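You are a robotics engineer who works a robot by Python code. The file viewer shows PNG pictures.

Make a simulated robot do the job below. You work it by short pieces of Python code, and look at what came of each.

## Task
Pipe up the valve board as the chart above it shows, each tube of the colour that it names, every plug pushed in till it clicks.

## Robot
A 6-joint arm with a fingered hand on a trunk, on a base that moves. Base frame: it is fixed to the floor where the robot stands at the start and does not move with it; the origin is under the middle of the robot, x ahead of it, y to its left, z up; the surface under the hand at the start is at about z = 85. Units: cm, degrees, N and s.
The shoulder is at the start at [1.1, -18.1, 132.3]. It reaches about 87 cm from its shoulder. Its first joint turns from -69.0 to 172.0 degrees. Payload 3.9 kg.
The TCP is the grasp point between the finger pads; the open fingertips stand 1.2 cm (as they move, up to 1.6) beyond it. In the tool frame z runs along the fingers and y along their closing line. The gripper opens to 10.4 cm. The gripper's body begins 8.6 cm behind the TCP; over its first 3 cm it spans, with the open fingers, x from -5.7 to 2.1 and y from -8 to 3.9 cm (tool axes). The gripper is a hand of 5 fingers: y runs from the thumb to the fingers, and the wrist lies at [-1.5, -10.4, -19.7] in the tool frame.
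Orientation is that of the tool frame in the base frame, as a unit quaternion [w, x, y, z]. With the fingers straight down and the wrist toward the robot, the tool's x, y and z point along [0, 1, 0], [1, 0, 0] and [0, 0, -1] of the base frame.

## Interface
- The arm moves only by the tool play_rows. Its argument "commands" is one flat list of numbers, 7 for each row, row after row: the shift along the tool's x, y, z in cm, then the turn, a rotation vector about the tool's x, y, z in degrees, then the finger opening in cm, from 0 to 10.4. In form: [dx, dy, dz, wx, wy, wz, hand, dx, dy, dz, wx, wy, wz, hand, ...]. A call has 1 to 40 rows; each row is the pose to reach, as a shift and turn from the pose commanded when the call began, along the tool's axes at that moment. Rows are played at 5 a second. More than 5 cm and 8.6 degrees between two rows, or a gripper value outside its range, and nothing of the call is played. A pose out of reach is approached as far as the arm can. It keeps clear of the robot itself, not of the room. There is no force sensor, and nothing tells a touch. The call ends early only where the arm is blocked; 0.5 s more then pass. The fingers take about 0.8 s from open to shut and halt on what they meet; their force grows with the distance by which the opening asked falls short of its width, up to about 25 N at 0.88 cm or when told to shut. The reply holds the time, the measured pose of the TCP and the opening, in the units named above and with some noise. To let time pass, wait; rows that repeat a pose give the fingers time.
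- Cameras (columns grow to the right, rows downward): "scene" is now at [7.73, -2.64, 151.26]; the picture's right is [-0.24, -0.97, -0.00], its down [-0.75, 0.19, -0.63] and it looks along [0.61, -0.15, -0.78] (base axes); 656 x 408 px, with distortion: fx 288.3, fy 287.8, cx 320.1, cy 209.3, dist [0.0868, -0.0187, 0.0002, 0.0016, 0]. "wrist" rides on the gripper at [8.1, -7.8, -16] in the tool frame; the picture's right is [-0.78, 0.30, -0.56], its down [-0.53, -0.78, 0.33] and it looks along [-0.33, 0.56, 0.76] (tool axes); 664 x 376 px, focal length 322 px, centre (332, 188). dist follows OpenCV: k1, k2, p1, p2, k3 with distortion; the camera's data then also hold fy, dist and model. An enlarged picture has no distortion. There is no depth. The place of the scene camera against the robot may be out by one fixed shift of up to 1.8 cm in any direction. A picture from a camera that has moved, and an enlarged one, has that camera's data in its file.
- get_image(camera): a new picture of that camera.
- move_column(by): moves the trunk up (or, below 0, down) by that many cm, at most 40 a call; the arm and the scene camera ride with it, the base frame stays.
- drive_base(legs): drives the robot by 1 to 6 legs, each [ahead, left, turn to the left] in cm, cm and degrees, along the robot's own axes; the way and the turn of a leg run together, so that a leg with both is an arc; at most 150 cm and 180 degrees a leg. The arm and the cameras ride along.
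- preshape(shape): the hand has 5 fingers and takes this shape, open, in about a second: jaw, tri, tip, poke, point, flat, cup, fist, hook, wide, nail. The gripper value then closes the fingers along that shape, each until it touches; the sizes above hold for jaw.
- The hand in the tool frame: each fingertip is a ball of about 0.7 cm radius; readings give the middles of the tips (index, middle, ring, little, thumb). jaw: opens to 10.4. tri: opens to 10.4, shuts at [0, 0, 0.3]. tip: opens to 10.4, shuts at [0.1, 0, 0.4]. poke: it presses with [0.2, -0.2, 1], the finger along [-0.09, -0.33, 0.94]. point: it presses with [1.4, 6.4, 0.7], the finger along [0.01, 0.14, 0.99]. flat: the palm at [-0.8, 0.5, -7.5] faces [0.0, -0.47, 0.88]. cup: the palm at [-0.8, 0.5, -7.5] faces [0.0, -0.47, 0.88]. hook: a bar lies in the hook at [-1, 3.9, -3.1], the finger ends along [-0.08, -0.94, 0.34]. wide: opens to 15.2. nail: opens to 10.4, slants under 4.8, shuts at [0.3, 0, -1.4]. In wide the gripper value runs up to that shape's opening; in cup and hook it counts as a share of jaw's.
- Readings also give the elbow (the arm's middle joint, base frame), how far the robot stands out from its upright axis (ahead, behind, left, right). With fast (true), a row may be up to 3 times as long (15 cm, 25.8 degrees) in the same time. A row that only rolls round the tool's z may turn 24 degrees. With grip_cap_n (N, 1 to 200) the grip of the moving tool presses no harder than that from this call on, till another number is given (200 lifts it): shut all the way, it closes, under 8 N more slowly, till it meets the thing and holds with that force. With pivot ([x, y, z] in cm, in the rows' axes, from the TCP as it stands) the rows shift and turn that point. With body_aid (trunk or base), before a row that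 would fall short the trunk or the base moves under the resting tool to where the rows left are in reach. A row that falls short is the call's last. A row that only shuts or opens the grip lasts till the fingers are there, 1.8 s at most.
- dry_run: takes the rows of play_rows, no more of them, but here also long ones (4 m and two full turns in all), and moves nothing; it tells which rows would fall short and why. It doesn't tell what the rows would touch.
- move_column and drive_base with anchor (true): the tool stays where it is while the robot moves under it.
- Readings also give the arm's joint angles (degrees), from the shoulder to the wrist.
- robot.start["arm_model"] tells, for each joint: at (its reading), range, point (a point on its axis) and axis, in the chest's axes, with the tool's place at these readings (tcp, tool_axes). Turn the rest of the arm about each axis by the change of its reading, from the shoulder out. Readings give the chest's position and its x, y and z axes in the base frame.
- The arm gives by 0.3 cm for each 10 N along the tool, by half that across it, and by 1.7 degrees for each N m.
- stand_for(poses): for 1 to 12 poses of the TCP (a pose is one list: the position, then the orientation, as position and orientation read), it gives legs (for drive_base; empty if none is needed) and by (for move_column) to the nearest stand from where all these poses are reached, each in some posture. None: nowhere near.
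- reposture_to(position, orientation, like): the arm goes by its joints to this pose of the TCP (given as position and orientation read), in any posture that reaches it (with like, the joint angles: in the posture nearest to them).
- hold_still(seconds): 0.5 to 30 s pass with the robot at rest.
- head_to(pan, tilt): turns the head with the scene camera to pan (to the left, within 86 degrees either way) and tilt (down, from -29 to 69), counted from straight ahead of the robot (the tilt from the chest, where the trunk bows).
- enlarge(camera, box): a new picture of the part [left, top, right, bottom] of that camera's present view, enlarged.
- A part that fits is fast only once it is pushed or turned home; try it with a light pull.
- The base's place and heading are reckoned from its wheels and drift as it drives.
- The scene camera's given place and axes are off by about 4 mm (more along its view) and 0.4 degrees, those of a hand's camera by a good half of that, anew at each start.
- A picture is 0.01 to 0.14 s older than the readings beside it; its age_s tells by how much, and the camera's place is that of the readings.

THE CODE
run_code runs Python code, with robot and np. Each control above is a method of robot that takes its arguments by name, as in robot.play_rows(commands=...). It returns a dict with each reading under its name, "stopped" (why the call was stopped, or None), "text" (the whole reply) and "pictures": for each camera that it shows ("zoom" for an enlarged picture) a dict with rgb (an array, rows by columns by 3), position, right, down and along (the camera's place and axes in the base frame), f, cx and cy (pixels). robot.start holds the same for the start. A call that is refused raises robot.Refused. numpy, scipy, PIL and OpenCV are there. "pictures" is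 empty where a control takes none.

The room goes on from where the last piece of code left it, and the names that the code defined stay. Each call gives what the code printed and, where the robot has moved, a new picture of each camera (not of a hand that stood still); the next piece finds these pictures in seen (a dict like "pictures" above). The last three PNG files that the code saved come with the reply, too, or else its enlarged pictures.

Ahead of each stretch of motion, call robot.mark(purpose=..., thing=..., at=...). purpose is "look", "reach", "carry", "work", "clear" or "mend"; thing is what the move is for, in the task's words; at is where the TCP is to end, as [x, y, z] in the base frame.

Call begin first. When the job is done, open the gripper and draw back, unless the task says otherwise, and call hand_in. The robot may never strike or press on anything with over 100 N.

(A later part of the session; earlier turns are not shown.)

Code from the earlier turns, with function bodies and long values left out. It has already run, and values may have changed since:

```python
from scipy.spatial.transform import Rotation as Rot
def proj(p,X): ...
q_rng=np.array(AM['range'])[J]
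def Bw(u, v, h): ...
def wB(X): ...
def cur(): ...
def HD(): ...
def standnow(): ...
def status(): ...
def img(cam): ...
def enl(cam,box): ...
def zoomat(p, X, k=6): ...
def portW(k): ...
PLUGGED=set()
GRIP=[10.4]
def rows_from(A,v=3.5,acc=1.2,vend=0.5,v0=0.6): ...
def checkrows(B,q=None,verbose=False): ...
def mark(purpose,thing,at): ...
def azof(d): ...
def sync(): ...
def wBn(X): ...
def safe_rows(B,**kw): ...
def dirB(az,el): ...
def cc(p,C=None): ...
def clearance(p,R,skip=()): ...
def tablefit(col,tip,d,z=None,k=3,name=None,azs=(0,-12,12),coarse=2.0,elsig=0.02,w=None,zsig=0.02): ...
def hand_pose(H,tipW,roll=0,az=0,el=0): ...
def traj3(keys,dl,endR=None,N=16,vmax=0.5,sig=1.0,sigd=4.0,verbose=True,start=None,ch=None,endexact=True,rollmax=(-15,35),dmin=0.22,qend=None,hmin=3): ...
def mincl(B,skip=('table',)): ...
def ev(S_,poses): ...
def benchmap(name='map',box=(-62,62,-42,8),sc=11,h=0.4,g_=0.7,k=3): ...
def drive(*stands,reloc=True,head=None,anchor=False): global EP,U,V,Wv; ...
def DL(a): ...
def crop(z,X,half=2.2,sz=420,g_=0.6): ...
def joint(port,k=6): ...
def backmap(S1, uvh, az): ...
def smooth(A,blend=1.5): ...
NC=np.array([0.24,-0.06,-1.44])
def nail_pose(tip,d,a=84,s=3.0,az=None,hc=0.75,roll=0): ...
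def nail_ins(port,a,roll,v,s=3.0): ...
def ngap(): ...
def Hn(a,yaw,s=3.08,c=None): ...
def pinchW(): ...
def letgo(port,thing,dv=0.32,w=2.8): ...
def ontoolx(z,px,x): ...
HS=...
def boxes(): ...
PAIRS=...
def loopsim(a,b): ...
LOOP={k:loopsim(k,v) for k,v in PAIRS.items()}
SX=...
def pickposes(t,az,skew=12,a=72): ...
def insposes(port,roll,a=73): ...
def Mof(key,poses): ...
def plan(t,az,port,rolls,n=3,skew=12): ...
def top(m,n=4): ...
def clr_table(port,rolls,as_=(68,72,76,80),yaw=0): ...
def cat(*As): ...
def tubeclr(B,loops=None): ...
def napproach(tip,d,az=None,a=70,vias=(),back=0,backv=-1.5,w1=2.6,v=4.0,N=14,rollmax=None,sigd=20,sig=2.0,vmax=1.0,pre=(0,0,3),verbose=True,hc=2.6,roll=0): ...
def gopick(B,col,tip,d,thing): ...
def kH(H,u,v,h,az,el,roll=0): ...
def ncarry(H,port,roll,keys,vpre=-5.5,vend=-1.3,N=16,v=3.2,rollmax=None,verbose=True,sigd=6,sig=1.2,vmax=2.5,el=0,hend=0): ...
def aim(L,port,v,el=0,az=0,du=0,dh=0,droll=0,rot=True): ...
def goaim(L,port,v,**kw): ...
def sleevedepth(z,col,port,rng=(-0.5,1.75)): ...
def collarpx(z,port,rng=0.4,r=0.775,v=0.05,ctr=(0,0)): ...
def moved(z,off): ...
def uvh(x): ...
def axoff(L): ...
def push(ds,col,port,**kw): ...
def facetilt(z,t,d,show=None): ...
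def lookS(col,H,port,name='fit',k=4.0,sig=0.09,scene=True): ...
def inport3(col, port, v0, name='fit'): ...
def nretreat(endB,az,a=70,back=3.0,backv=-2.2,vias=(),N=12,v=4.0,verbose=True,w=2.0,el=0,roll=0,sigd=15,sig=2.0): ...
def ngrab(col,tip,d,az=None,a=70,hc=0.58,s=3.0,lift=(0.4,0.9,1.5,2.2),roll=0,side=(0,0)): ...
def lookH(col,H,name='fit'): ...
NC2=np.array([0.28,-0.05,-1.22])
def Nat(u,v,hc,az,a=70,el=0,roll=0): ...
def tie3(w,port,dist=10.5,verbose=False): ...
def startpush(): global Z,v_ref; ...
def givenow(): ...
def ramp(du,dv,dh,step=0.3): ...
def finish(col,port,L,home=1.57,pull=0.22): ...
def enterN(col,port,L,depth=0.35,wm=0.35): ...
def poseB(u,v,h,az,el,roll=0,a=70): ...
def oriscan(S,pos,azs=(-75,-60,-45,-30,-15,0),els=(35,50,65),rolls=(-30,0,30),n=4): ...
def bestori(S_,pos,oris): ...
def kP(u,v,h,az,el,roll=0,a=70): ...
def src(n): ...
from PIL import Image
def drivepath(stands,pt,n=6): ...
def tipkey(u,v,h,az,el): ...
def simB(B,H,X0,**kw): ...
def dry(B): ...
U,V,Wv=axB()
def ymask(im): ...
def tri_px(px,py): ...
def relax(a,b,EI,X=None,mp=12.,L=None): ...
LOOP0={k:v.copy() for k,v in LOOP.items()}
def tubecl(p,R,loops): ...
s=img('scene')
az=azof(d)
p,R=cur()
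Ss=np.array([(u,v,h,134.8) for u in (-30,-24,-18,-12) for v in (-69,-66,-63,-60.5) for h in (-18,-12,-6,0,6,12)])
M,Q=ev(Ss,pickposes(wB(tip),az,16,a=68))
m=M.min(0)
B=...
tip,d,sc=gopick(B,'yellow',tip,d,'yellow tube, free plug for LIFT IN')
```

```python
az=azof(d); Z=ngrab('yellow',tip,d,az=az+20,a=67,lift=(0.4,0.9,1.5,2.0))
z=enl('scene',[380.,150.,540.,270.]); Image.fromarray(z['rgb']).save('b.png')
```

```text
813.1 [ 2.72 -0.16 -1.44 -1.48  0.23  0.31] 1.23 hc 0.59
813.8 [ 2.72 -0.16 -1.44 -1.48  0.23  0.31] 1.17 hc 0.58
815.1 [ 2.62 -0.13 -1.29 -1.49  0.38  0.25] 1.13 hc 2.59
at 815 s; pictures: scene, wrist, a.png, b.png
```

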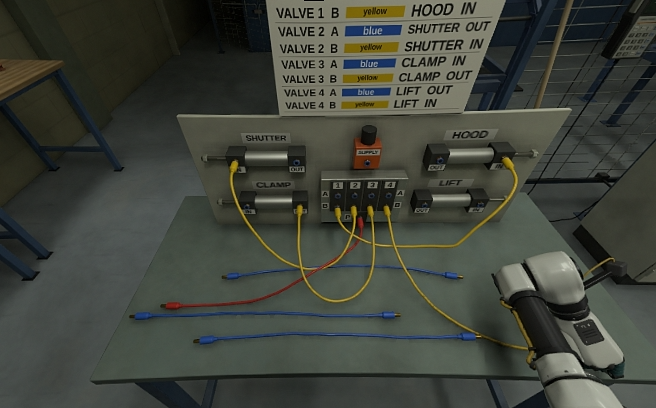

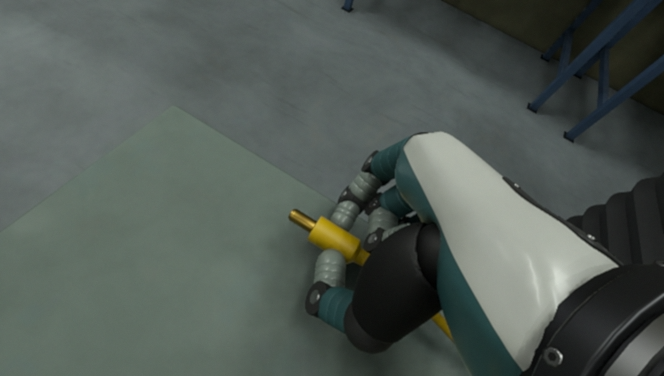

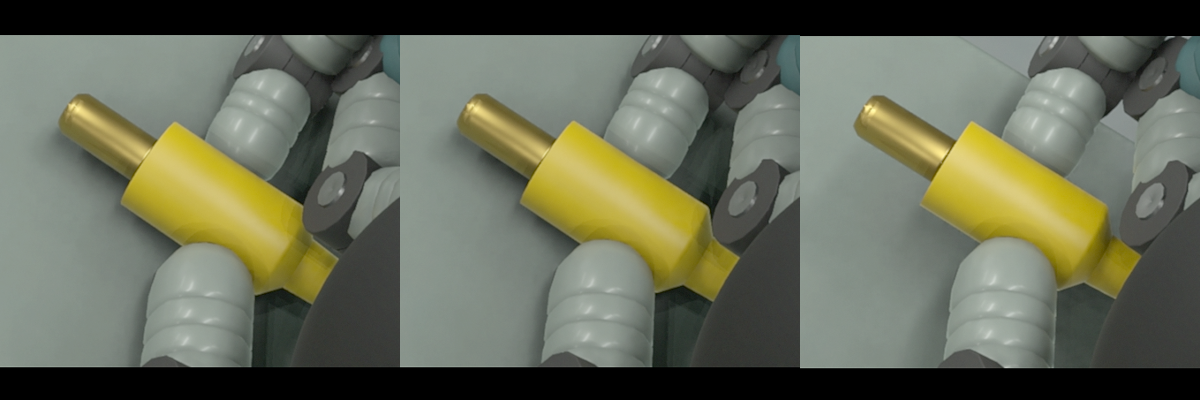

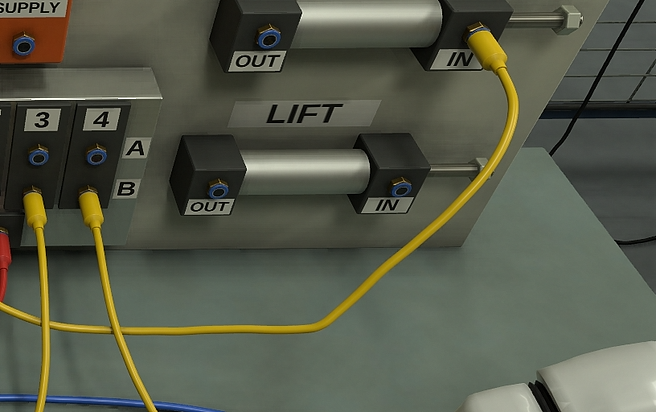

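```python
H=lookH('yellow',Hn(67,0,s=3.0,c=NC2))
for S1 in ((0,-66,24),(2,-66,22),(4,-67,24),(6,-68,24)):
    pb,azb=backmap(S1,(42,-20,10),-35); M,Q=ev(np.array([standnow()]),[poseB(*pb,azb,10,r_,68) for r_ in (0,15,30)]); M2,_=ev(np.array([(*S1,134.8)]),insposes('LIFT_IN',79,a=69))
    print(S1,pb.round(1),round(azb),M.ravel().round(0),M2.ravel().round(0))
```

```text
t 815.1 s 3.05 a 67.3 yaw 10.8 pts 58 face -4.3 73 gap 2.62
(0, -66, 24) [ 42.7 -39.4  10. ] -55 [  6. -59. -64.] [39. 38.]
(2, -66, 22) [ 39.7 -36.9  10. ] -53 [  4. -52. -66.] [48. 39.]
(4, -67, 24) [ 39.2 -37.1  10. ] -55 [  2. -52. -61.] [44. 41.]
(6, -68, 24) [ 37.7 -35.5  10. ] -55 [  2.   1. -62.] [50. 41.]
at 815 s; pictures: fit.png
```

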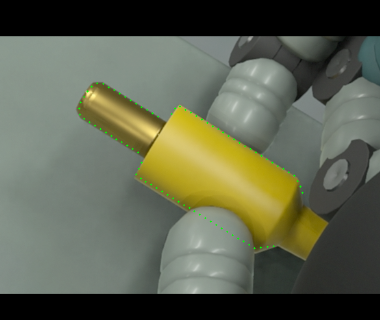

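```python
def nmove(keys,dl,N=8,v=3.0,rollmax=(-15,25),sigd=8,sig=1.0,vmax=0.5,verbose=True,w=None):
    A=traj3(keys,dl,N=N,endexact=False,sigd=sigd,sig=sig,rollmax=rollmax,vmax=vmax,verbose=verbose,hmin=2); B=rows_from(smooth(A),v=v,vend=0.5,v0=0.7,acc=0.9); B[:,7]=GRIP[0] if w is None else w
    print(len(B),checkrows(B),mincl(B),'tubes',min(tubeclr(B)),dry(B)); return B
S1=(2,-66,22)
B=nmove([kP(40,-36,10,-55,18,5,67)],DL(67),N=6)
Rb=Rot.from_quat(B[-1,3:7]).as_matrix(); print(drivepath([S1],wB(B[-1,:3]+Rb@NC),4))
```

```text
[ 44. -34.   1.] az -79 el 0 roll 0 [  16.   30.   60.   -3. -108.  164.] det -1.1
[ 44. -34.   3.] az -63 el 9 roll 1 [   4.   30.   77.  -12. -103.  160.] det -1.15
[ 42. -35.   6.] az -56 el 15 roll 0 [  -5.   30.   90.  -19. -103.  160.] det -1.03
[ 41. -35.   9.] az -51 el 20 roll 0 [ -11.   30.  100.  -23. -103.  160.] det -0.88
9 {'margin': 7.5, 'maxstep': 7.2, 'arm_clear': 18.6, 'q': array([ -11.,   30.,  100.,  -23., -103.,  160.])} (17.2, 'portHOOD_IN', 11) tubes 8.5 ok
[[ -8.7 -68.4   8.8  40.9 -31.8]
 [ -5.1 -67.9  13.2  41.5 -27.6]
 [ -1.5 -67.1  17.6  41.9 -23.3]
 [  2.  -66.   22.   41.9 -19. ]]
at 815 s; pictures: scene, wrist
```

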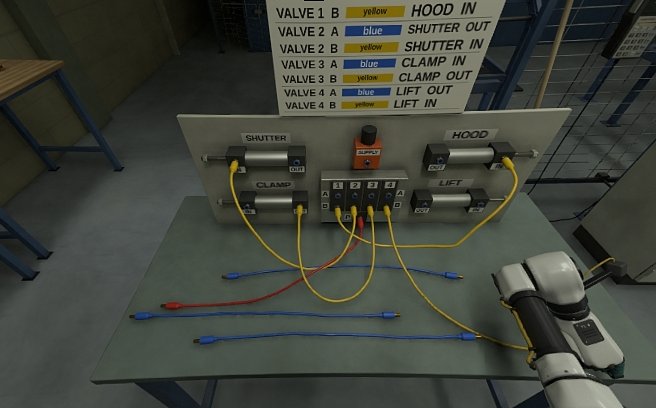

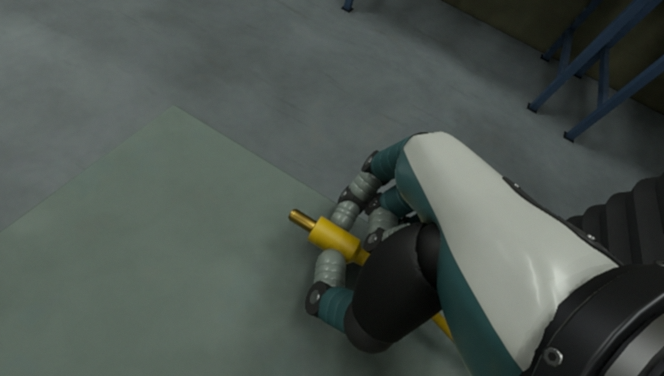

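```python
def driveclr(stands,p=None,R=None,n=5):
    if p is None: p,R=cur()
    S0=standnow(); P=drivepath(stands,wB(p),n); out=[]; loops=[a for a,b in PAIRS.items() if a in PLUGGED and b in PLUGGED]
    for x in P:
        Rn=Rot.from_euler('z',x[2]-S0[2],degrees=True).as_matrix()@R; pn=Bw(x[3],x[4],wB(p)[2]); out.append((x[3:].tolist(),clearance(pn,Rn,skip=('table',))[0][:2],round(tubecl(pn,Rn,loops),1)))
    return out
dc=driveclr([S1],B[-1,:3],Rb); print(dc); assert min(o[1][0] for o in dc)>3 and min(o[2] for o in dc)>1.5
mark('carry','yellow tube plug to LIFT IN',Bw(42,-19,9)); safe_rows(B,grip_cap_n=18); drive(S1,head=(-35,44)); H=lookH('yellow',H); status()
```

```text
[([41.3, -32.1], (22.9, 'portHOOD_IN'), 14.6), ([41.9, -28.7], (20.2, 'portHOOD_IN'), 12.4), ([42.3, -25.3], (17.4, 'portHOOD_IN'), 10.3), ([42.4, -21.8], (14.6, 'portHOOD_IN'), 7.9), ([42.4, -18.4], (11.9, 'portHOOD_IN'), 5.7)]
9 rows; err uvh [-0.19 -0.04  0.11] ang 0.36 w 1.06 tcp [ 40.37 -35.52   8.79]
shift [0.04 0.08] -0.03 n 10 res 0.02
stand [  1.74 -66.05  22.43 134.89]
t 821.7 s 3.09 a 68.4 yaw 10.8 pts 46 face -3.1 68 gap 2.58
t 821.7 tcp B [ 41.98 -18.42   8.74] q [ -10.2   29.3  100.3  -23.6 -103.9  159.7] w 1.05 stand [  1.74 -66.05  22.43 134.89]
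at 822 s; pictures: scene, wrist, fit.png
```

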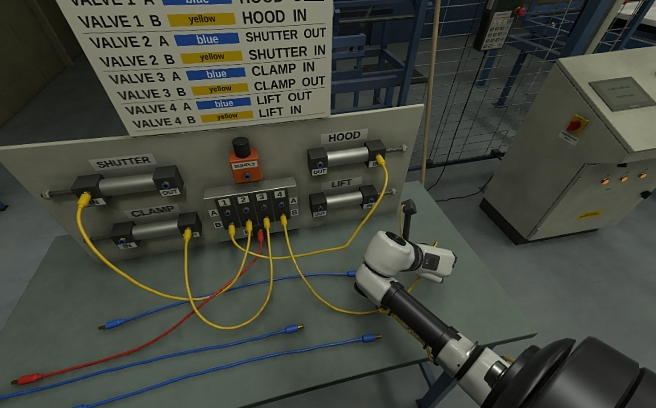

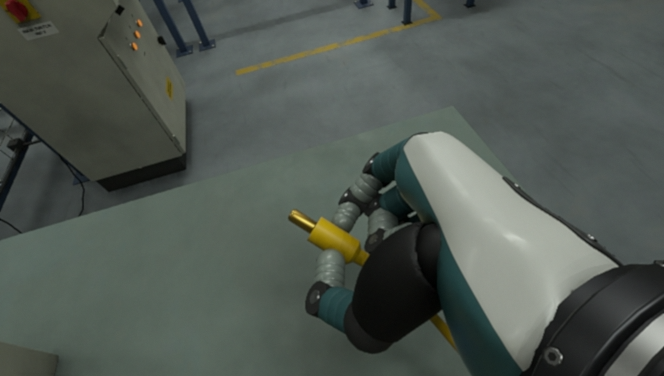

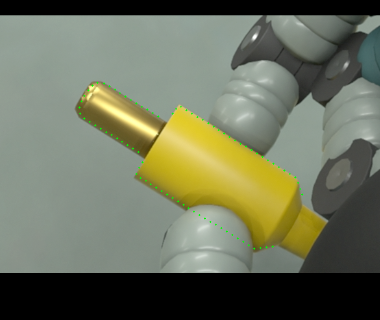

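```python
port='LIFT_IN'
for r_ in (66,72,76,80,84,88): 
    p_,R_=hand_pose(H,portW(port)+1.65*V,roll=r_); print(r_,clearance(p_,R_,skip=('port'+port,)),round(tubecl(p_,R_,['1B']),1))
B,A=ncarry(H,port,78,[kH(H,39,-13,11,-15,8,50)],vpre=-5,vend=-1.0,hend=0,N=12,rollmax=(-12,86),vmax=3.5); print(dry(B),tubeclr(B))
```

```text
66 [(0.7, 'HOODrod', 'cam'), (1.0, 'LIFT', 5)] 5.8
72 [(1.0, 'LIFT', 5), (1.6, 'HOODrod', 'cam')] 6.6
76 [(1.0, 'LIFT', 5), (2.4, 'HOODrod', 'cam')] 7.0
80 [(1.0, 'LIFT', 5), (2.6, 'LIFTrod', 4)] 7.3
84 [(1.0, 'LIFT', 5), (2.6, 'LIFTrod', 4)] 7.6
88 [(1.0, 'LIFT', 5), (2.6, 'LIFTrod', 4)] 7.9
[ 42. -18.   9.] az -46 el 21 roll 1 [ -10.   30.   99.  -23. -103.  160.] det -0.89
[ 41. -17.   9.] az -36 el 17 roll 7 [-17.  37. 108. -12. -96. 160.] det -0.64
[ 39. -17.  10.] az -27 el 12 roll 11 [-23.  46. 113.   0. -89. 160.] det -0.43
[ 38. -15.  10.] az -17 el 5 roll 16 [-26.  58. 114.  17. -82. 156.] det -0.28
[ 36. -12.  10.] az -7 el -5 roll 28 [-22.  68. 109.  42. -69. 145.] det -0.22
[ 33. -10.  11.] az 2 el -8 roll 50 [-17.  72.  97.  76. -55. 123.] det -0.27
[31. -8. 12.] az 0 el 0 roll 74 [-14.  70.  83. 116. -44.  94.] det -0.37
22 {'margin': 12.0, 'maxstep': 9.1, 'arm_clear': 22.1, 'q': array([  2.,  60.,  73., 102., -57.,  96.])} (3.7, 'LIFT', 5) tubes 4.1
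ok [6.2, 7.1, 7.9, 8.3, 8.2, 7.7, 6.7, 5.7, 4.8, 4.4, 4.5, 5.2, 5.1, 4.8, 4.6, 4.4, 4.2, 4.1, 4.2, 4.8, 5.4, 5.8]
at 822 s; pictures: scene, wrist
```

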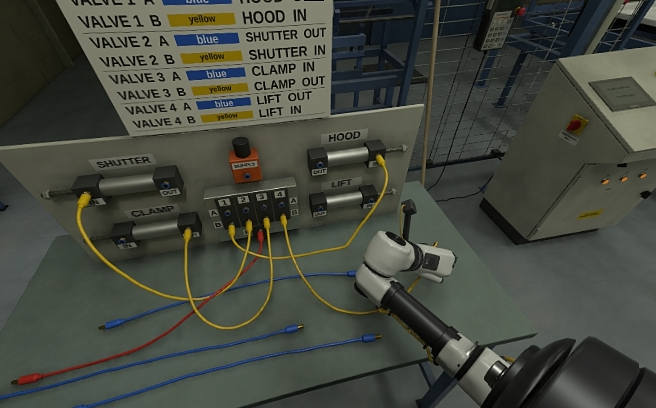

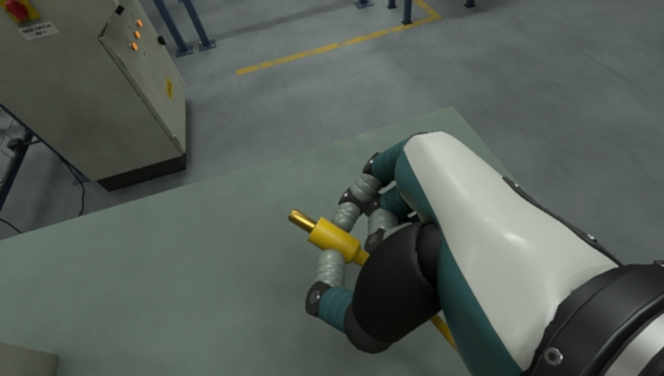

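```python
B,A=ncarry(H,port,74,[kH(H,39,-13,11,-15,8,48)],vpre=-5,vend=-0.9,hend=0,N=12,rollmax=(-12,86),vmax=3.5,verbose=False); assert min(tubeclr(B))>3
mark('carry','yellow tube plug to LIFT IN',B[-1,:3]); r=safe_rows(B,grip_cap_n=18); L=lookS('yellow',H,port)
```

```text
21 {'margin': 12.0, 'maxstep': 9.2, 'arm_clear': 22.1, 'q': array([  1.,  60.,  77.,  97., -56., 100.])} (3.6, 'LIFT', 5) tubes 4.0
21 rows; err uvh [ 0.09 -0.03  0.1 ] ang 0.25 w 0.94 tcp [31.22 -3.71 12.35]
t 827.2 s 3.07 a 76.9 yaw 0.5 pts [61, 14] REL [ 0.34 -1.12  0.95] az -5.3 el 12.4 gap 2.52 
   mono [ 0.33 -1.12  0.95] face 8.9 73 (sil 10.9 ) axoff [ 0.01  0.13 -0.04] off [0. 0. 0.] []
at 829 s; pictures: scene, wrist, fit.png
```

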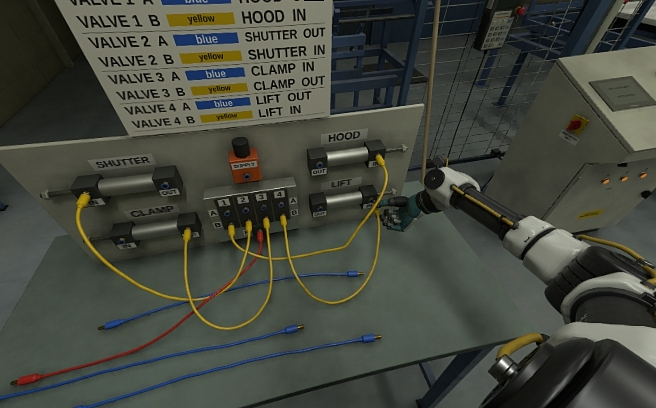

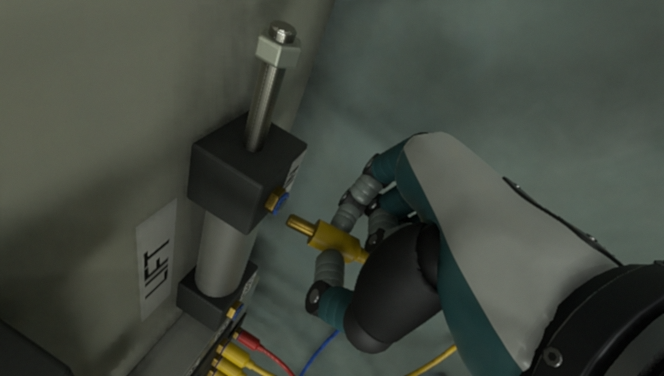

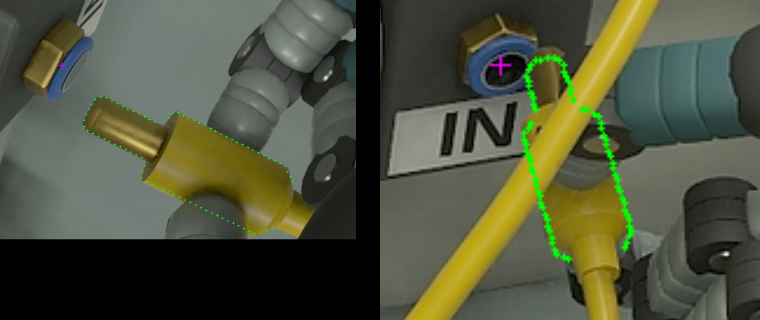

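```python
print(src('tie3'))
for dr in (0,5,10):
    pn,Rn=aim(L,port,1.65,az=-2,el=3,droll=dr); print(dr,round(np.degrees(np.arcsin(-Rn[2,1]))),clearance(pn,Rn,skip=('port'+port,)))
```

```text
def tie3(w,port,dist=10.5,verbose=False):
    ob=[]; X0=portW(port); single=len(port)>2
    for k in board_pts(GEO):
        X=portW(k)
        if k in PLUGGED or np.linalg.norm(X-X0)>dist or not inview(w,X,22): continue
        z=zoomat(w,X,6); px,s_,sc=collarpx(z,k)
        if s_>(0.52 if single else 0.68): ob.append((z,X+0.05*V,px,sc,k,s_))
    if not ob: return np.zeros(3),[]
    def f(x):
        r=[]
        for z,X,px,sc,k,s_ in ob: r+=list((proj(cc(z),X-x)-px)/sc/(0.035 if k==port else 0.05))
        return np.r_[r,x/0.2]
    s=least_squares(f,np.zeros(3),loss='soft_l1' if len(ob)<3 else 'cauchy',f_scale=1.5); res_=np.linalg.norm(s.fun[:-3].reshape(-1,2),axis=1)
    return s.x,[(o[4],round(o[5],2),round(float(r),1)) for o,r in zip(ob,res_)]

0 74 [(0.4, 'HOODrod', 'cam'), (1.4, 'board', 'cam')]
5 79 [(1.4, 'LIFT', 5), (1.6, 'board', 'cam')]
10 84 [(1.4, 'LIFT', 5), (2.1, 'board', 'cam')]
at 829 s; pictures: none, as the robot has not moved
```

```python
mark('work','yellow tube plug into LIFT IN',cur()[0]+2.7*V); goaim(L,port,-0.42,az=-2,el=3,droll=6); L=lookS('yellow',L['H'],port)
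w=sync(); z=zoomat(w,portW(port),6); print(collarpx(z,port),proj(cc(z),portW(port)+0.05*V)); Image.fromarray(crop(z,portW(port)-0.5*V,half=1.8,sz=600)).save('a.png')
```

```text
{'margin': 39.7, 'maxstep': 5.8, 'arm_clear': 25.0, 'q': array([ 16.,  54.,  61.,  95., -75.,  95.])} (2.5, 'HOODrod', 'cam')
5 rows; err uvh [ 0.17  0.13 -0.1 ] ang 0.32 w 0.94 tcp [31.02 -3.22 11.95]
t 830.4 s 3.07 a 80.1 yaw -2.0 pts [50, 22] REL [ 0.2  -0.11  0.16] az -5.0 el 5.9 gap 2.52 
   mono [ 0.2  -0.09  0.17] face 12.7 71 (sil 15.1 ) axoff [0.   0.18 0.03] off [-0.01  0.25  0.03] [('LIFT_IN', 0.96, 0.2)]
(array([353.85, 197.05]), 0.9594968342806287, np.float64(107.02171187684138)) [327.45 186.35]
at 831 s; pictures: scene, wrist, fit.png, a.png
```

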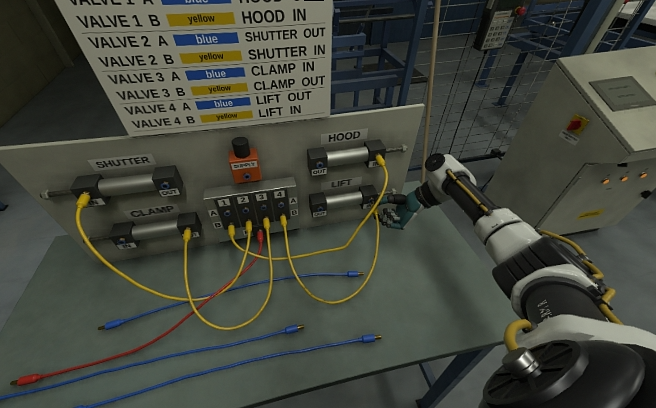

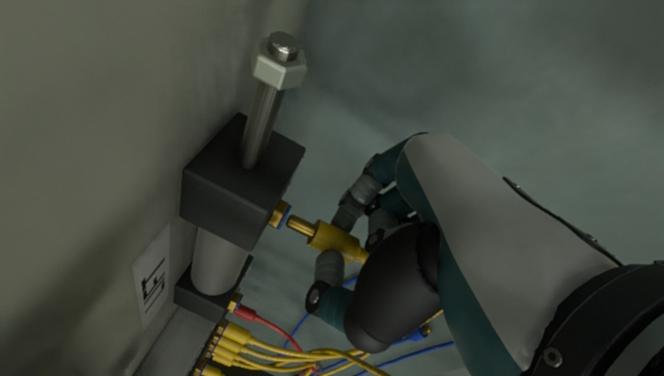

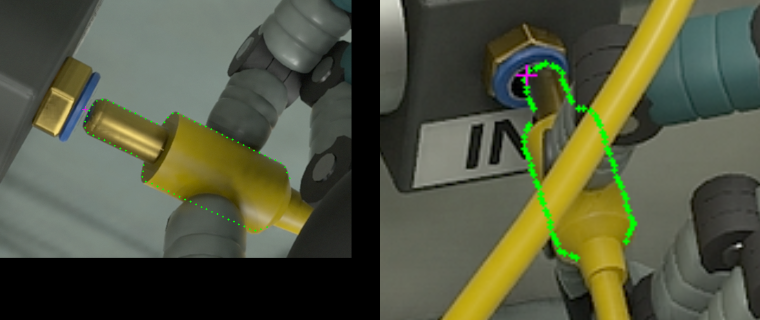

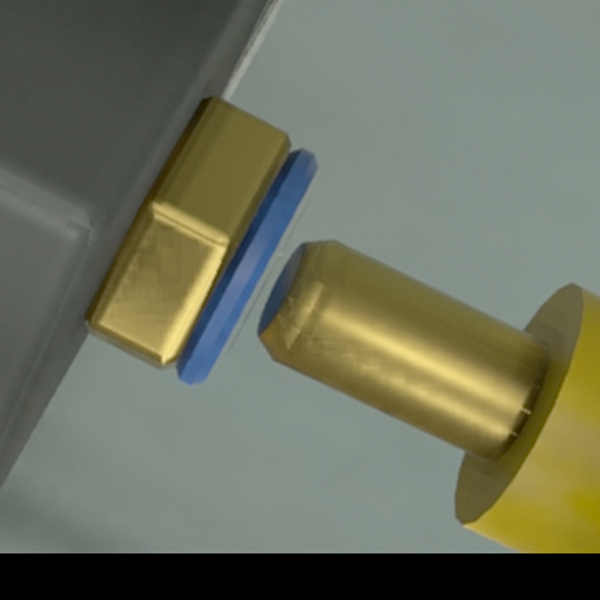

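```python
startpush(); v=push([(-0.15,-0.06,-0.11),(-0.23,0.0,-0.17),(-0.23,0.25,-0.17),(-0.23,0.5,-0.17)],'yellow',port); L=inport3('yellow',port,v); print(givenow())
```

```text
t 832.1 depth (0.2, 0.59) off [ 0.05  0.23 -0.07] 1 cmd 0.5 moved 0.48 pinch [-0.45 -2.69 -0.27] [ 2.52 -0.18 -1.36 -1.49  0.29  0.25]
   depth 0.36 az -6.0 el 6.2 a 81.1 pts 57 face 14.0 72 pinch [-0.63 -2.68 -0.4 ]
0.023330576904009526
at 832 s; pictures: scene, wrist, a.png, fit.png
```

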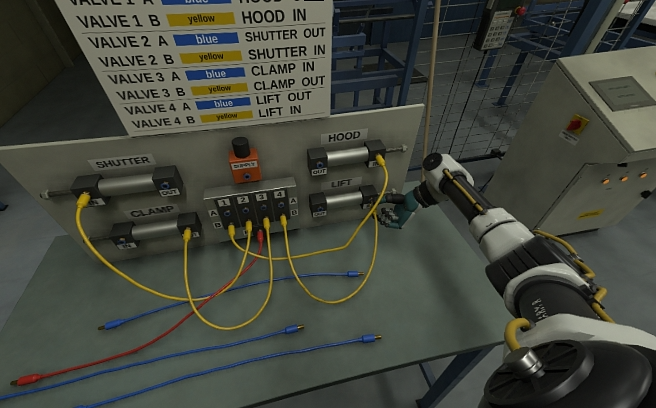

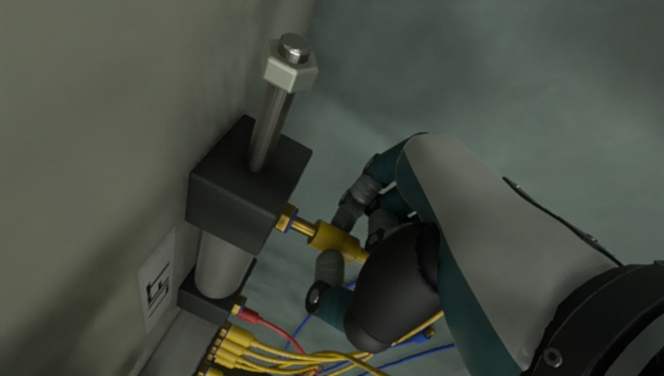

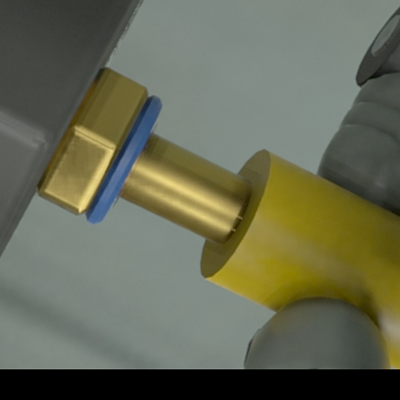

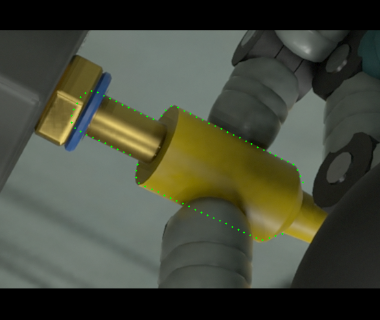

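```python
L,ok=finish('yellow',port,L); print(ok)
```

```text
t 833.2 depth (0.78, 0.71) off [ 0.02  0.13 -0.03] 1 cmd 1.18 moved 1.14 pinch [ 0.04 -2.09 -0.07] [ 2.38 -0.11 -1.36 -1.62  0.29  0.35]
   depth 0.89 az 2.5 el 2.7 a 72.3 pts 45 face 5.3 73 pinch [-0.14 -2.08 -0.2 ]
[(1.5, 'LIFT', 5), (1.8, 'board', 'cam')]
t 834.6 depth (0.96, 0.59) off [-0.07  0.15  0.07] 1 cmd 2.6 moved 1.82 pinch [ 0.   -1.61 -0.06] [ 2.4  -0.12 -1.36 -1.61  0.29 -0.1 ]
advance 0.68 of 0.68 give 0.78
t 835.5 depth (0.98, 0.76) off [-0.02  0.14  0.01] 1 cmd 1.52 moved 1.65 pinch [ 0.11 -1.69  0.03] [ 2.34 -0.09 -1.36 -1.63  0.29  0.12]
pull give -0.13
True
at 836 s; pictures: scene, wrist, a.png
```

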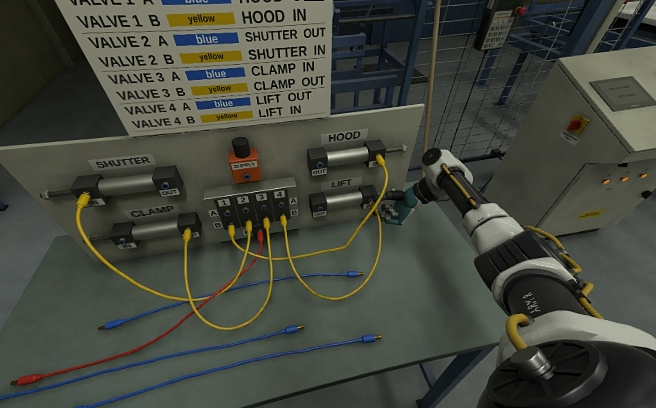

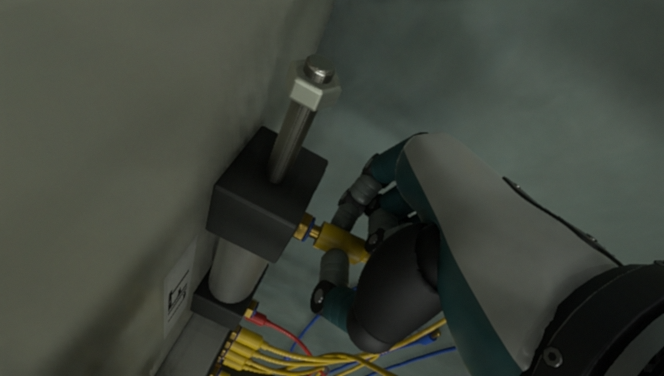

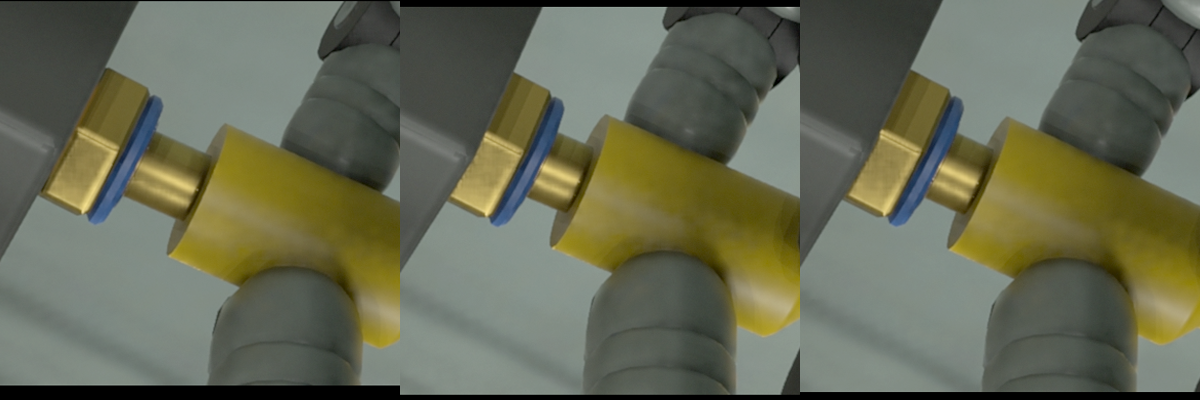

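```python
L=inport3('yellow',port,1.1); print('s',(L['H'][0]-pinchW()[1])@L['H'][1], givenow(), ngap())
s=img('scene'); z=zoomat(s,portW(port)-1.5*V,6); Image.fromarray(crop(z,portW(port)-1.5*V,half=4,sz=600)).save('a.png')
p,R=cur(); print(clearance(p+0.7*V,R,skip=('port'+port,))); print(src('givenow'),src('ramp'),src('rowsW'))
```

```text
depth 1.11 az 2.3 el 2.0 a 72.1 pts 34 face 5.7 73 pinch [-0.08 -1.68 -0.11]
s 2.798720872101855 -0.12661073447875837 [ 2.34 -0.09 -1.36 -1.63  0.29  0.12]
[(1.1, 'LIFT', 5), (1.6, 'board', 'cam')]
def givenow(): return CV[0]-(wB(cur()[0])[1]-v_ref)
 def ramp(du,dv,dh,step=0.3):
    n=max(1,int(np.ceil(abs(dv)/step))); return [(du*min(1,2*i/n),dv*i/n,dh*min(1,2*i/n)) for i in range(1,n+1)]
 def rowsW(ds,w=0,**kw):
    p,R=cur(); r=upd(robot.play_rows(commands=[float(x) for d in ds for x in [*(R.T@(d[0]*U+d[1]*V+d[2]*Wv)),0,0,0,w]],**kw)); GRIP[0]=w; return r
at 836 s; pictures: fit.png, a.png
```

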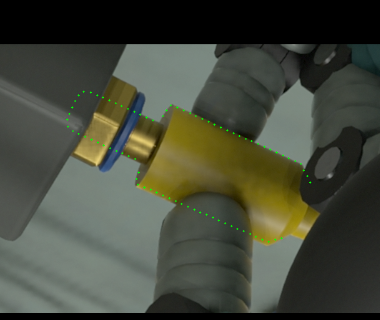

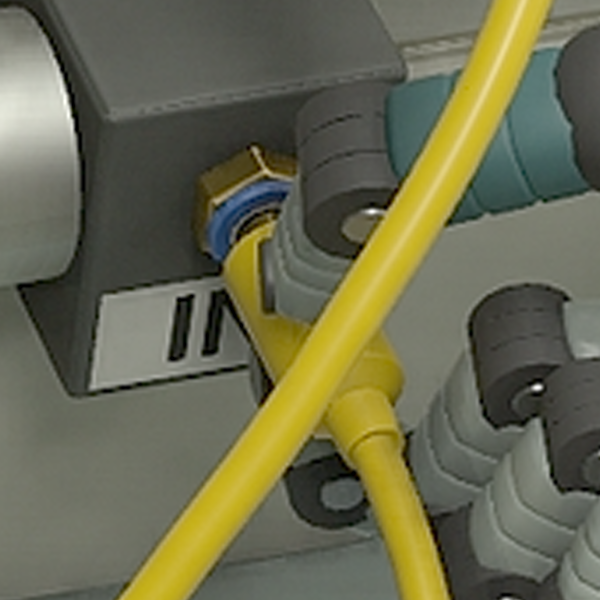

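```python
g_=givenow(); v=push([(-0.13,0.1,0.1),(-0.13,0.4,0.1),(-0.13,0.7,0.1),(-0.13,1.0,0.1),(-0.13,1.25,0.1)],'yellow',port,grip_cap_n=25); print(givenow()); L=inport3('yellow',port,1.4)
```

```text
t 836.8 depth (1.47, 0.76) off [-0.04  0.23  0.02] 1 cmd 2.77 moved 2.22 pinch [-0.01 -1.14  0.07] [ 2.45 -0.15 -1.36 -1.61  0.29 -0.12]
0.5495885217630567
   depth 1.49 az 0.9 el 2.5 a 73.9 pts 23 face 8.0 72 pinch [-0.2  -1.13 -0.06]
at 837 s; pictures: scene, wrist, a.png, fit.png
```

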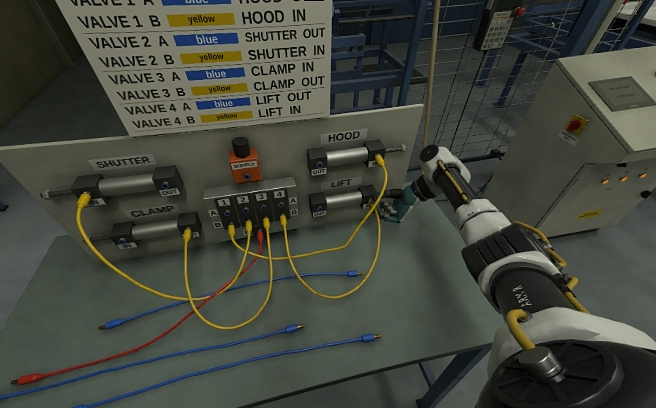

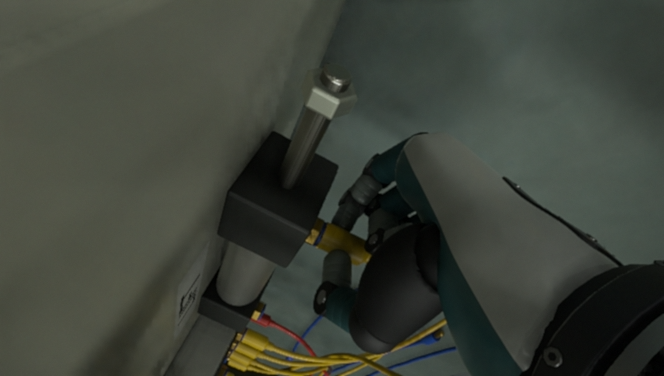

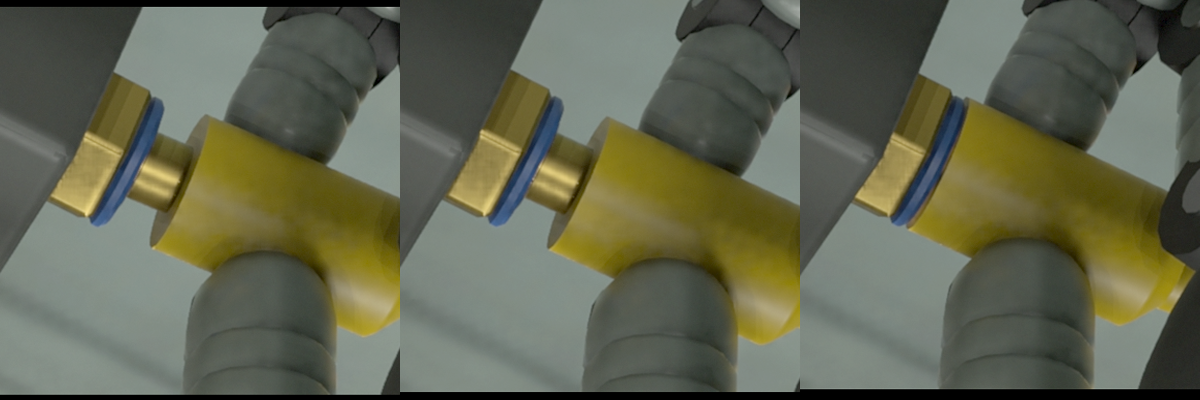

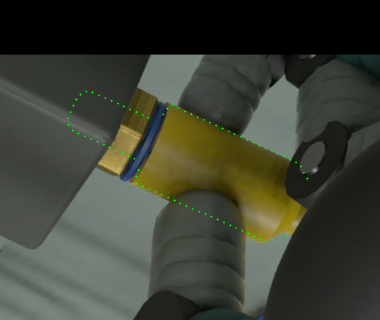

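```python
v=push(ramp(0.03,-(givenow()+0.3),-0.03,step=0.42),'yellow',port); print('pull give',givenow())
Image.fromarray(np.hstack([Z[-2],Z[-1],joint(port)[:400,:400]])).save('a.png')
```

```text
t 837.7 depth (1.5, 0.82) off [-0.01  0.1   0.  ] 1 cmd 1.92 moved 2.17 pinch [-0.06 -1.21  0.02] [ 2.33 -0.08 -1.36 -1.6   0.29  0.1 ]
pull give -0.2547686896737944
at 838 s; pictures: scene, wrist, a.png
```

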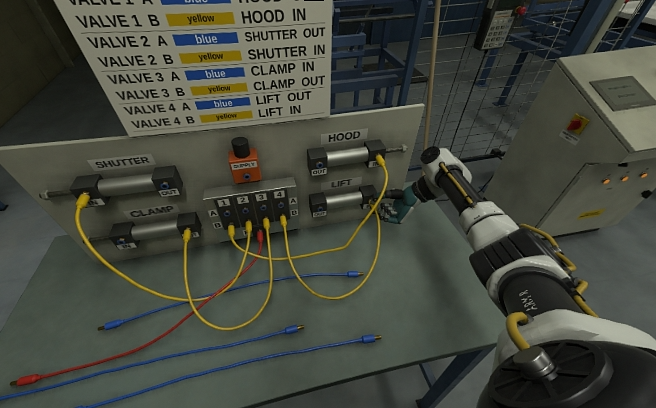

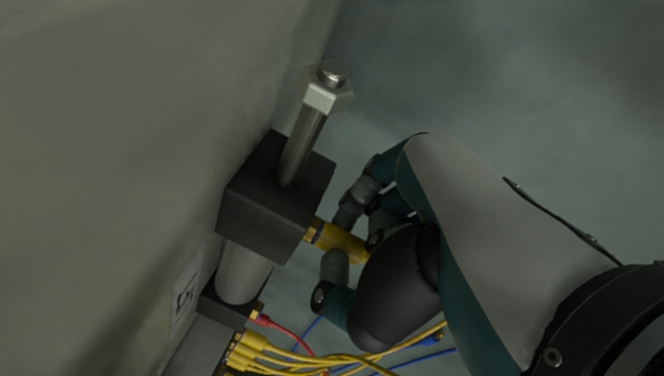

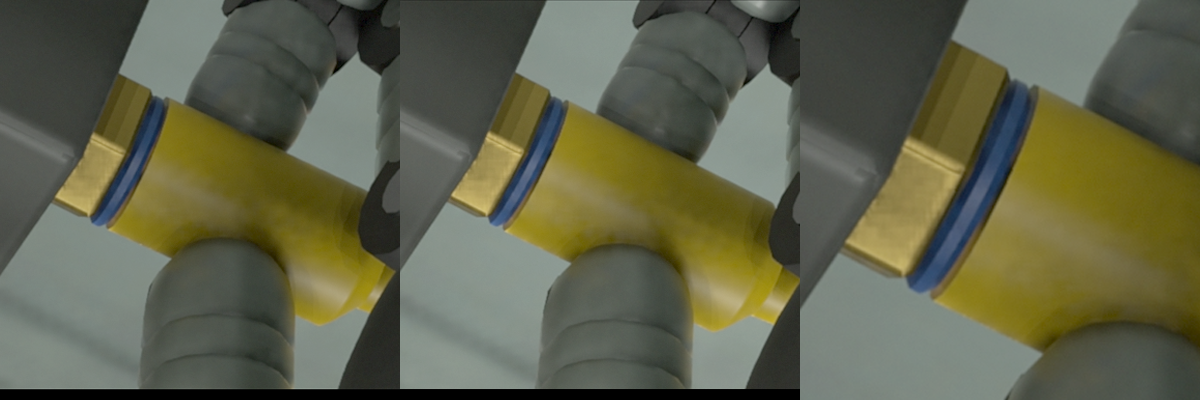

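```python
s=img('scene'); PL={}
for nm,(u,v,a_) in dict(B2R=(7.7,-25.7,-88),B3R=(24,-31,-92),B1R=(26.3,-15,-100),B1L=(-38.7,-14.6,95)).items():
    t_,d_,sc=tablefit('blue',Bw(u,v,0.75),dirB(a_,0),k=6,w=s); PL[nm]=(wB(t_),azof(d_))
benchmap()
MM={}
MM['1B']=Mof(('1B',-35,62),insposes('1B',-35,a=62))
for nm in ('B2R','B3R'): MM[nm]=Mof((nm,'r',18),pickposes(PL[nm][0],PL[nm][1],18,a=68))
MM['LO']=Mof(('LIFT_OUT',0,70),insposes('LIFT_OUT',0,a=70))
for r_ in (15,30,45): MM['HO%d'%r_]=Mof(('HOOD_OUT',r_,70),insposes('HOOD_OUT',r_,a=70))
def both(*ks,n=5):
    m=np.min([MM[k] for k in ks],0); print(ks,[(SX[i].round(0).astype(int).tolist(),int(m[i])) for i in np.argsort(-m)[:n]])
both('1B'); both('B2R'); both('1B','B2R'); both('B2R','LO'); both('LO'); both('B3R'); both('B3R','LO'); both('B3R','HO15'); both('B3R','HO30'); both('1B','B3R')
```

```text
plug [  7.52 -25.94   0.75] az -89.6 el -0.0 score 1.0
plug [ 24.25 -32.17   0.76] az -94.9 el 0.4 score 1.0
plug [ 26.02 -15.44   0.75] az -101.5 el 0.2 score 1.0
plug [-38.52 -14.95   0.75] az 96.8 el 0.2 score 1.0
('1B',) [([-60, -72, 24, 119], 35), ([-48, -72, 24, 127], 34), ([-54, -72, 12, 111], 33), ([-54, -72, 24, 119], 33), ([-60, -72, 24, 111], 33)]
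('B2R',) [([-48, -72, 12, 135], 9), ([-60, -72, 12, 119], 8), ([-54, -72, 12, 127], 7), ([-36, -66, -12, 135], 6), ([-48, -72, 0, 127], 6)]
('1B', 'B2R') [([-60, -72, 12, 119], 8), ([-54, -72, 12, 127], 7), ([-60, -72, 24, 119], 6), ([-60, -72, 24, 127], 5), ([-66, -72, 24, 111], 3)]
('B2R', 'LO') [([-30, -60, -12, 135], 0), ([-24, -60, -12, 135], 0), ([-30, -60, -24, 127], 0), ([-18, -66, -12, 135], -50), ([-24, -66, -12, 135], -51)]
('LO',) [([-36, -66, 24, 135], 39), ([-30, -66, 24, 135], 35), ([-30, -66, 12, 135], 33), ([-36, -66, 12, 127], 32), ([-30, -60, 12, 135], 31)]
('B3R',) [([-36, -66, -12, 135], 12), ([-30, -60, -36, 135], 11), ([-36, -66, -24, 127], 11), ([-30, -60, -24, 135], 10), ([-24, -66, -24, 135], 10)]
('B3R', 'LO') [([-18, -60, -24, 135], 2), ([-30, -60, -12, 135], 2), ([-30, -60, -24, 127], 0), ([-24, -60, -24, 135], -14), ([-36, -66, 12, 135], -50)]
('B3R', 'HO15') [([-24, -60, -24, 135], 6), ([-18, -60, -24, 135], 2), ([-24, -66, -12, 135], 2), ([-30, -60, -12, 135], 2), ([-30, -60, -24, 135], -1)]
('B3R', 'HO30') [([-24, -60, -24, 135], 6), ([-18, -60, -24, 135], 2), ([-30, -60, -12, 135], 2), ([-12, -60, -24, 135], -1), ([-36, -66, 12, 135], -50)]
('1B', 'B3R') [([-48, -72, 0, 111], 8), ([-48, -72, 12, 119], 6), ([-42, -72, 12, 127], 4), ([-42, -72, 24, 135], 3), ([-36, -66, 0, 135], 2)]
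at 838 s; pictures: map.png
```

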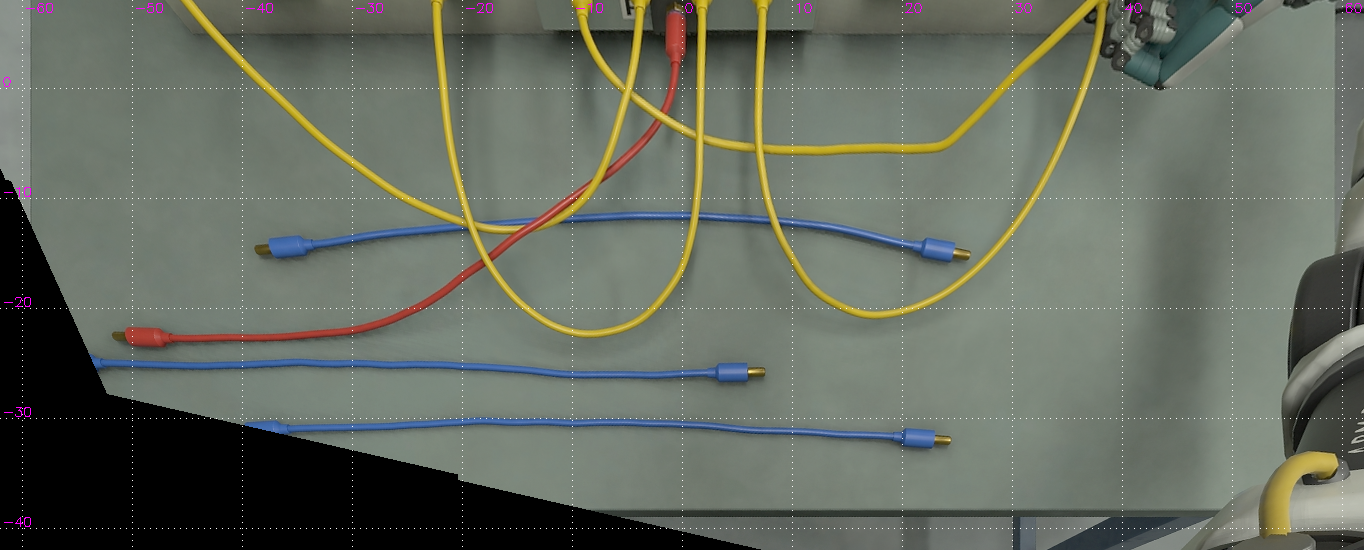

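```python
Ss=np.array([(u,v,h,z) for u in range(-66,-29,4) for v in (-75,-72,-69,-66,-63) for h in range(-12,37,6) for z in (134.8,)]); Ss=Ss[np.hypot(Ss[:,0]+55,Ss[:,1]+35)>=34]
M1,Q1=ev(Ss,[(wB(nail_ins('1B',62,-35,v_)[0]),0,-35,0,62) for v_ in (-1.5,2.4)]); m1=M1.min(0)
def pk(t,az,sk,a): return [(wB(nail_pose(Bw(t[0],t[1],0.75),dirB(az,0),a=a,az=az+sk,hc=hc)[0]),az+sk,0,0,a) for hc in (0.6,2.8)]
for sk,a_ in ((20,67),(20,72)):
    M2,Q2=ev(Ss,pk(*PL['B2R'],sk,a_)); m2=M2.min(0); m=np.minimum(m1,m2)
    print(sk,a_,'pick',[(Ss[i,:3].astype(int).tolist(),int(m2[i]),int(m1[i])) for i in np.argsort(-m2)[:6]]); print('  both',[(Ss[i,:3].astype(int).tolist(),int(m2[i]),int(m1[i])) for i in np.argsort(-m)[:6]]); i=m2.argmax(); print(Q2[:,i].round(0))
print([(Ss[i,:3].astype(int).tolist(),int(m1[i])) for i in np.argsort(-m1)[:8]])
```

```text
20 67 pick [([-50, -69, 6], 13, -55), ([-54, -69, 12], 13, -1), ([-46, -69, 0], 12, -52), ([-46, -69, 6], 12, -51), ([-50, -69, 12], 12, 7), ([-38, -66, -12], 12, -53)]
  both [([-54, -69, 18], 11, 14), ([-58, -69, 24], 11, 17), ([-46, -69, 12], 8, 11), ([-50, -69, 12], 12, 7), ([-50, -69, 18], 7, 19), ([-50, -72, 24], 5, 10)]
[[ 35.  24.  30. -16. -90. 158.]
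 [ 32.  25.  39. -15. -97. 156.]]
20 72 pick [([-54, -69, 18], 16, 14), ([-50, -72, 18], 15, -52), ([-50, -69, 12], 13, 7), ([-46, -72, 12], 13, -59), ([-46, -69, 0], 12, -52), ([-42, -72, 6], 12, -54)]
  both [([-54, -69, 18], 16, 14), ([-50, -69, 18], 10, 19), ([-58, -69, 30], 10, 25), ([-54, -72, 30], 9, 14), ([-50, -72, 24], 9, 10), ([-54, -69, 24], 9, 24)]
[[ 23.  40.  33.   5. -91. 155.]
 [ 18.  42.  43.   9. -97. 156.]]
[([-50, -69, 30], 35), ([-46, -69, 30], 35), ([-54, -69, 36], 35), ([-50, -69, 36], 33), ([-42, -69, 30], 32), ([-58, -69, 36], 32), ([-46, -72, 36], 32), ([-42, -72, 36], 32)]
at 838 s; pictures: none, as the robot has not moved
```

```python
letgo('LIFT_IN','yellow tube plug in LIFT IN',dv=0.15,w=2.4)
S1=(-53,-69.3,19); pb,azb=backmap(S1,(-11,-24,24),0); print(pb,azb)
B=nretreat(pb,azb,a=62,back=3.2,backv=-1.5,vias=[kP(41,-11,15,0,3,60,62)],N=12,w=2.4,el=8,roll=10); print(dry(B))
```

```text
[ 40.97 -18.32  24.  ] 3.428518781758754
Traceback (most recent call last):
  File "code409", line 4, in <module>
    B=nretreat(pb,azb,a=62,back=3.2,backv=-1.5,vias=[kP(41,-11,15,0,3,60,62)],N=12,w=2.4,el=8,roll=10); print(dry(B))
  File "code329", line 3, in nretreat
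    A=traj3(list(vias)+[(Bw(*endB),Re@dl)],dl,endR=Re,N=N,sigd=sigd,sig=sig,rollmax=(min(-15,r0-3,roll-3),max(r0,roll,20)+5),vmax=0.0,verbose=verbose,start=q1,hmin=2)
AssertionError: end unreachable
at 839 s; pictures: scene, wrist
```

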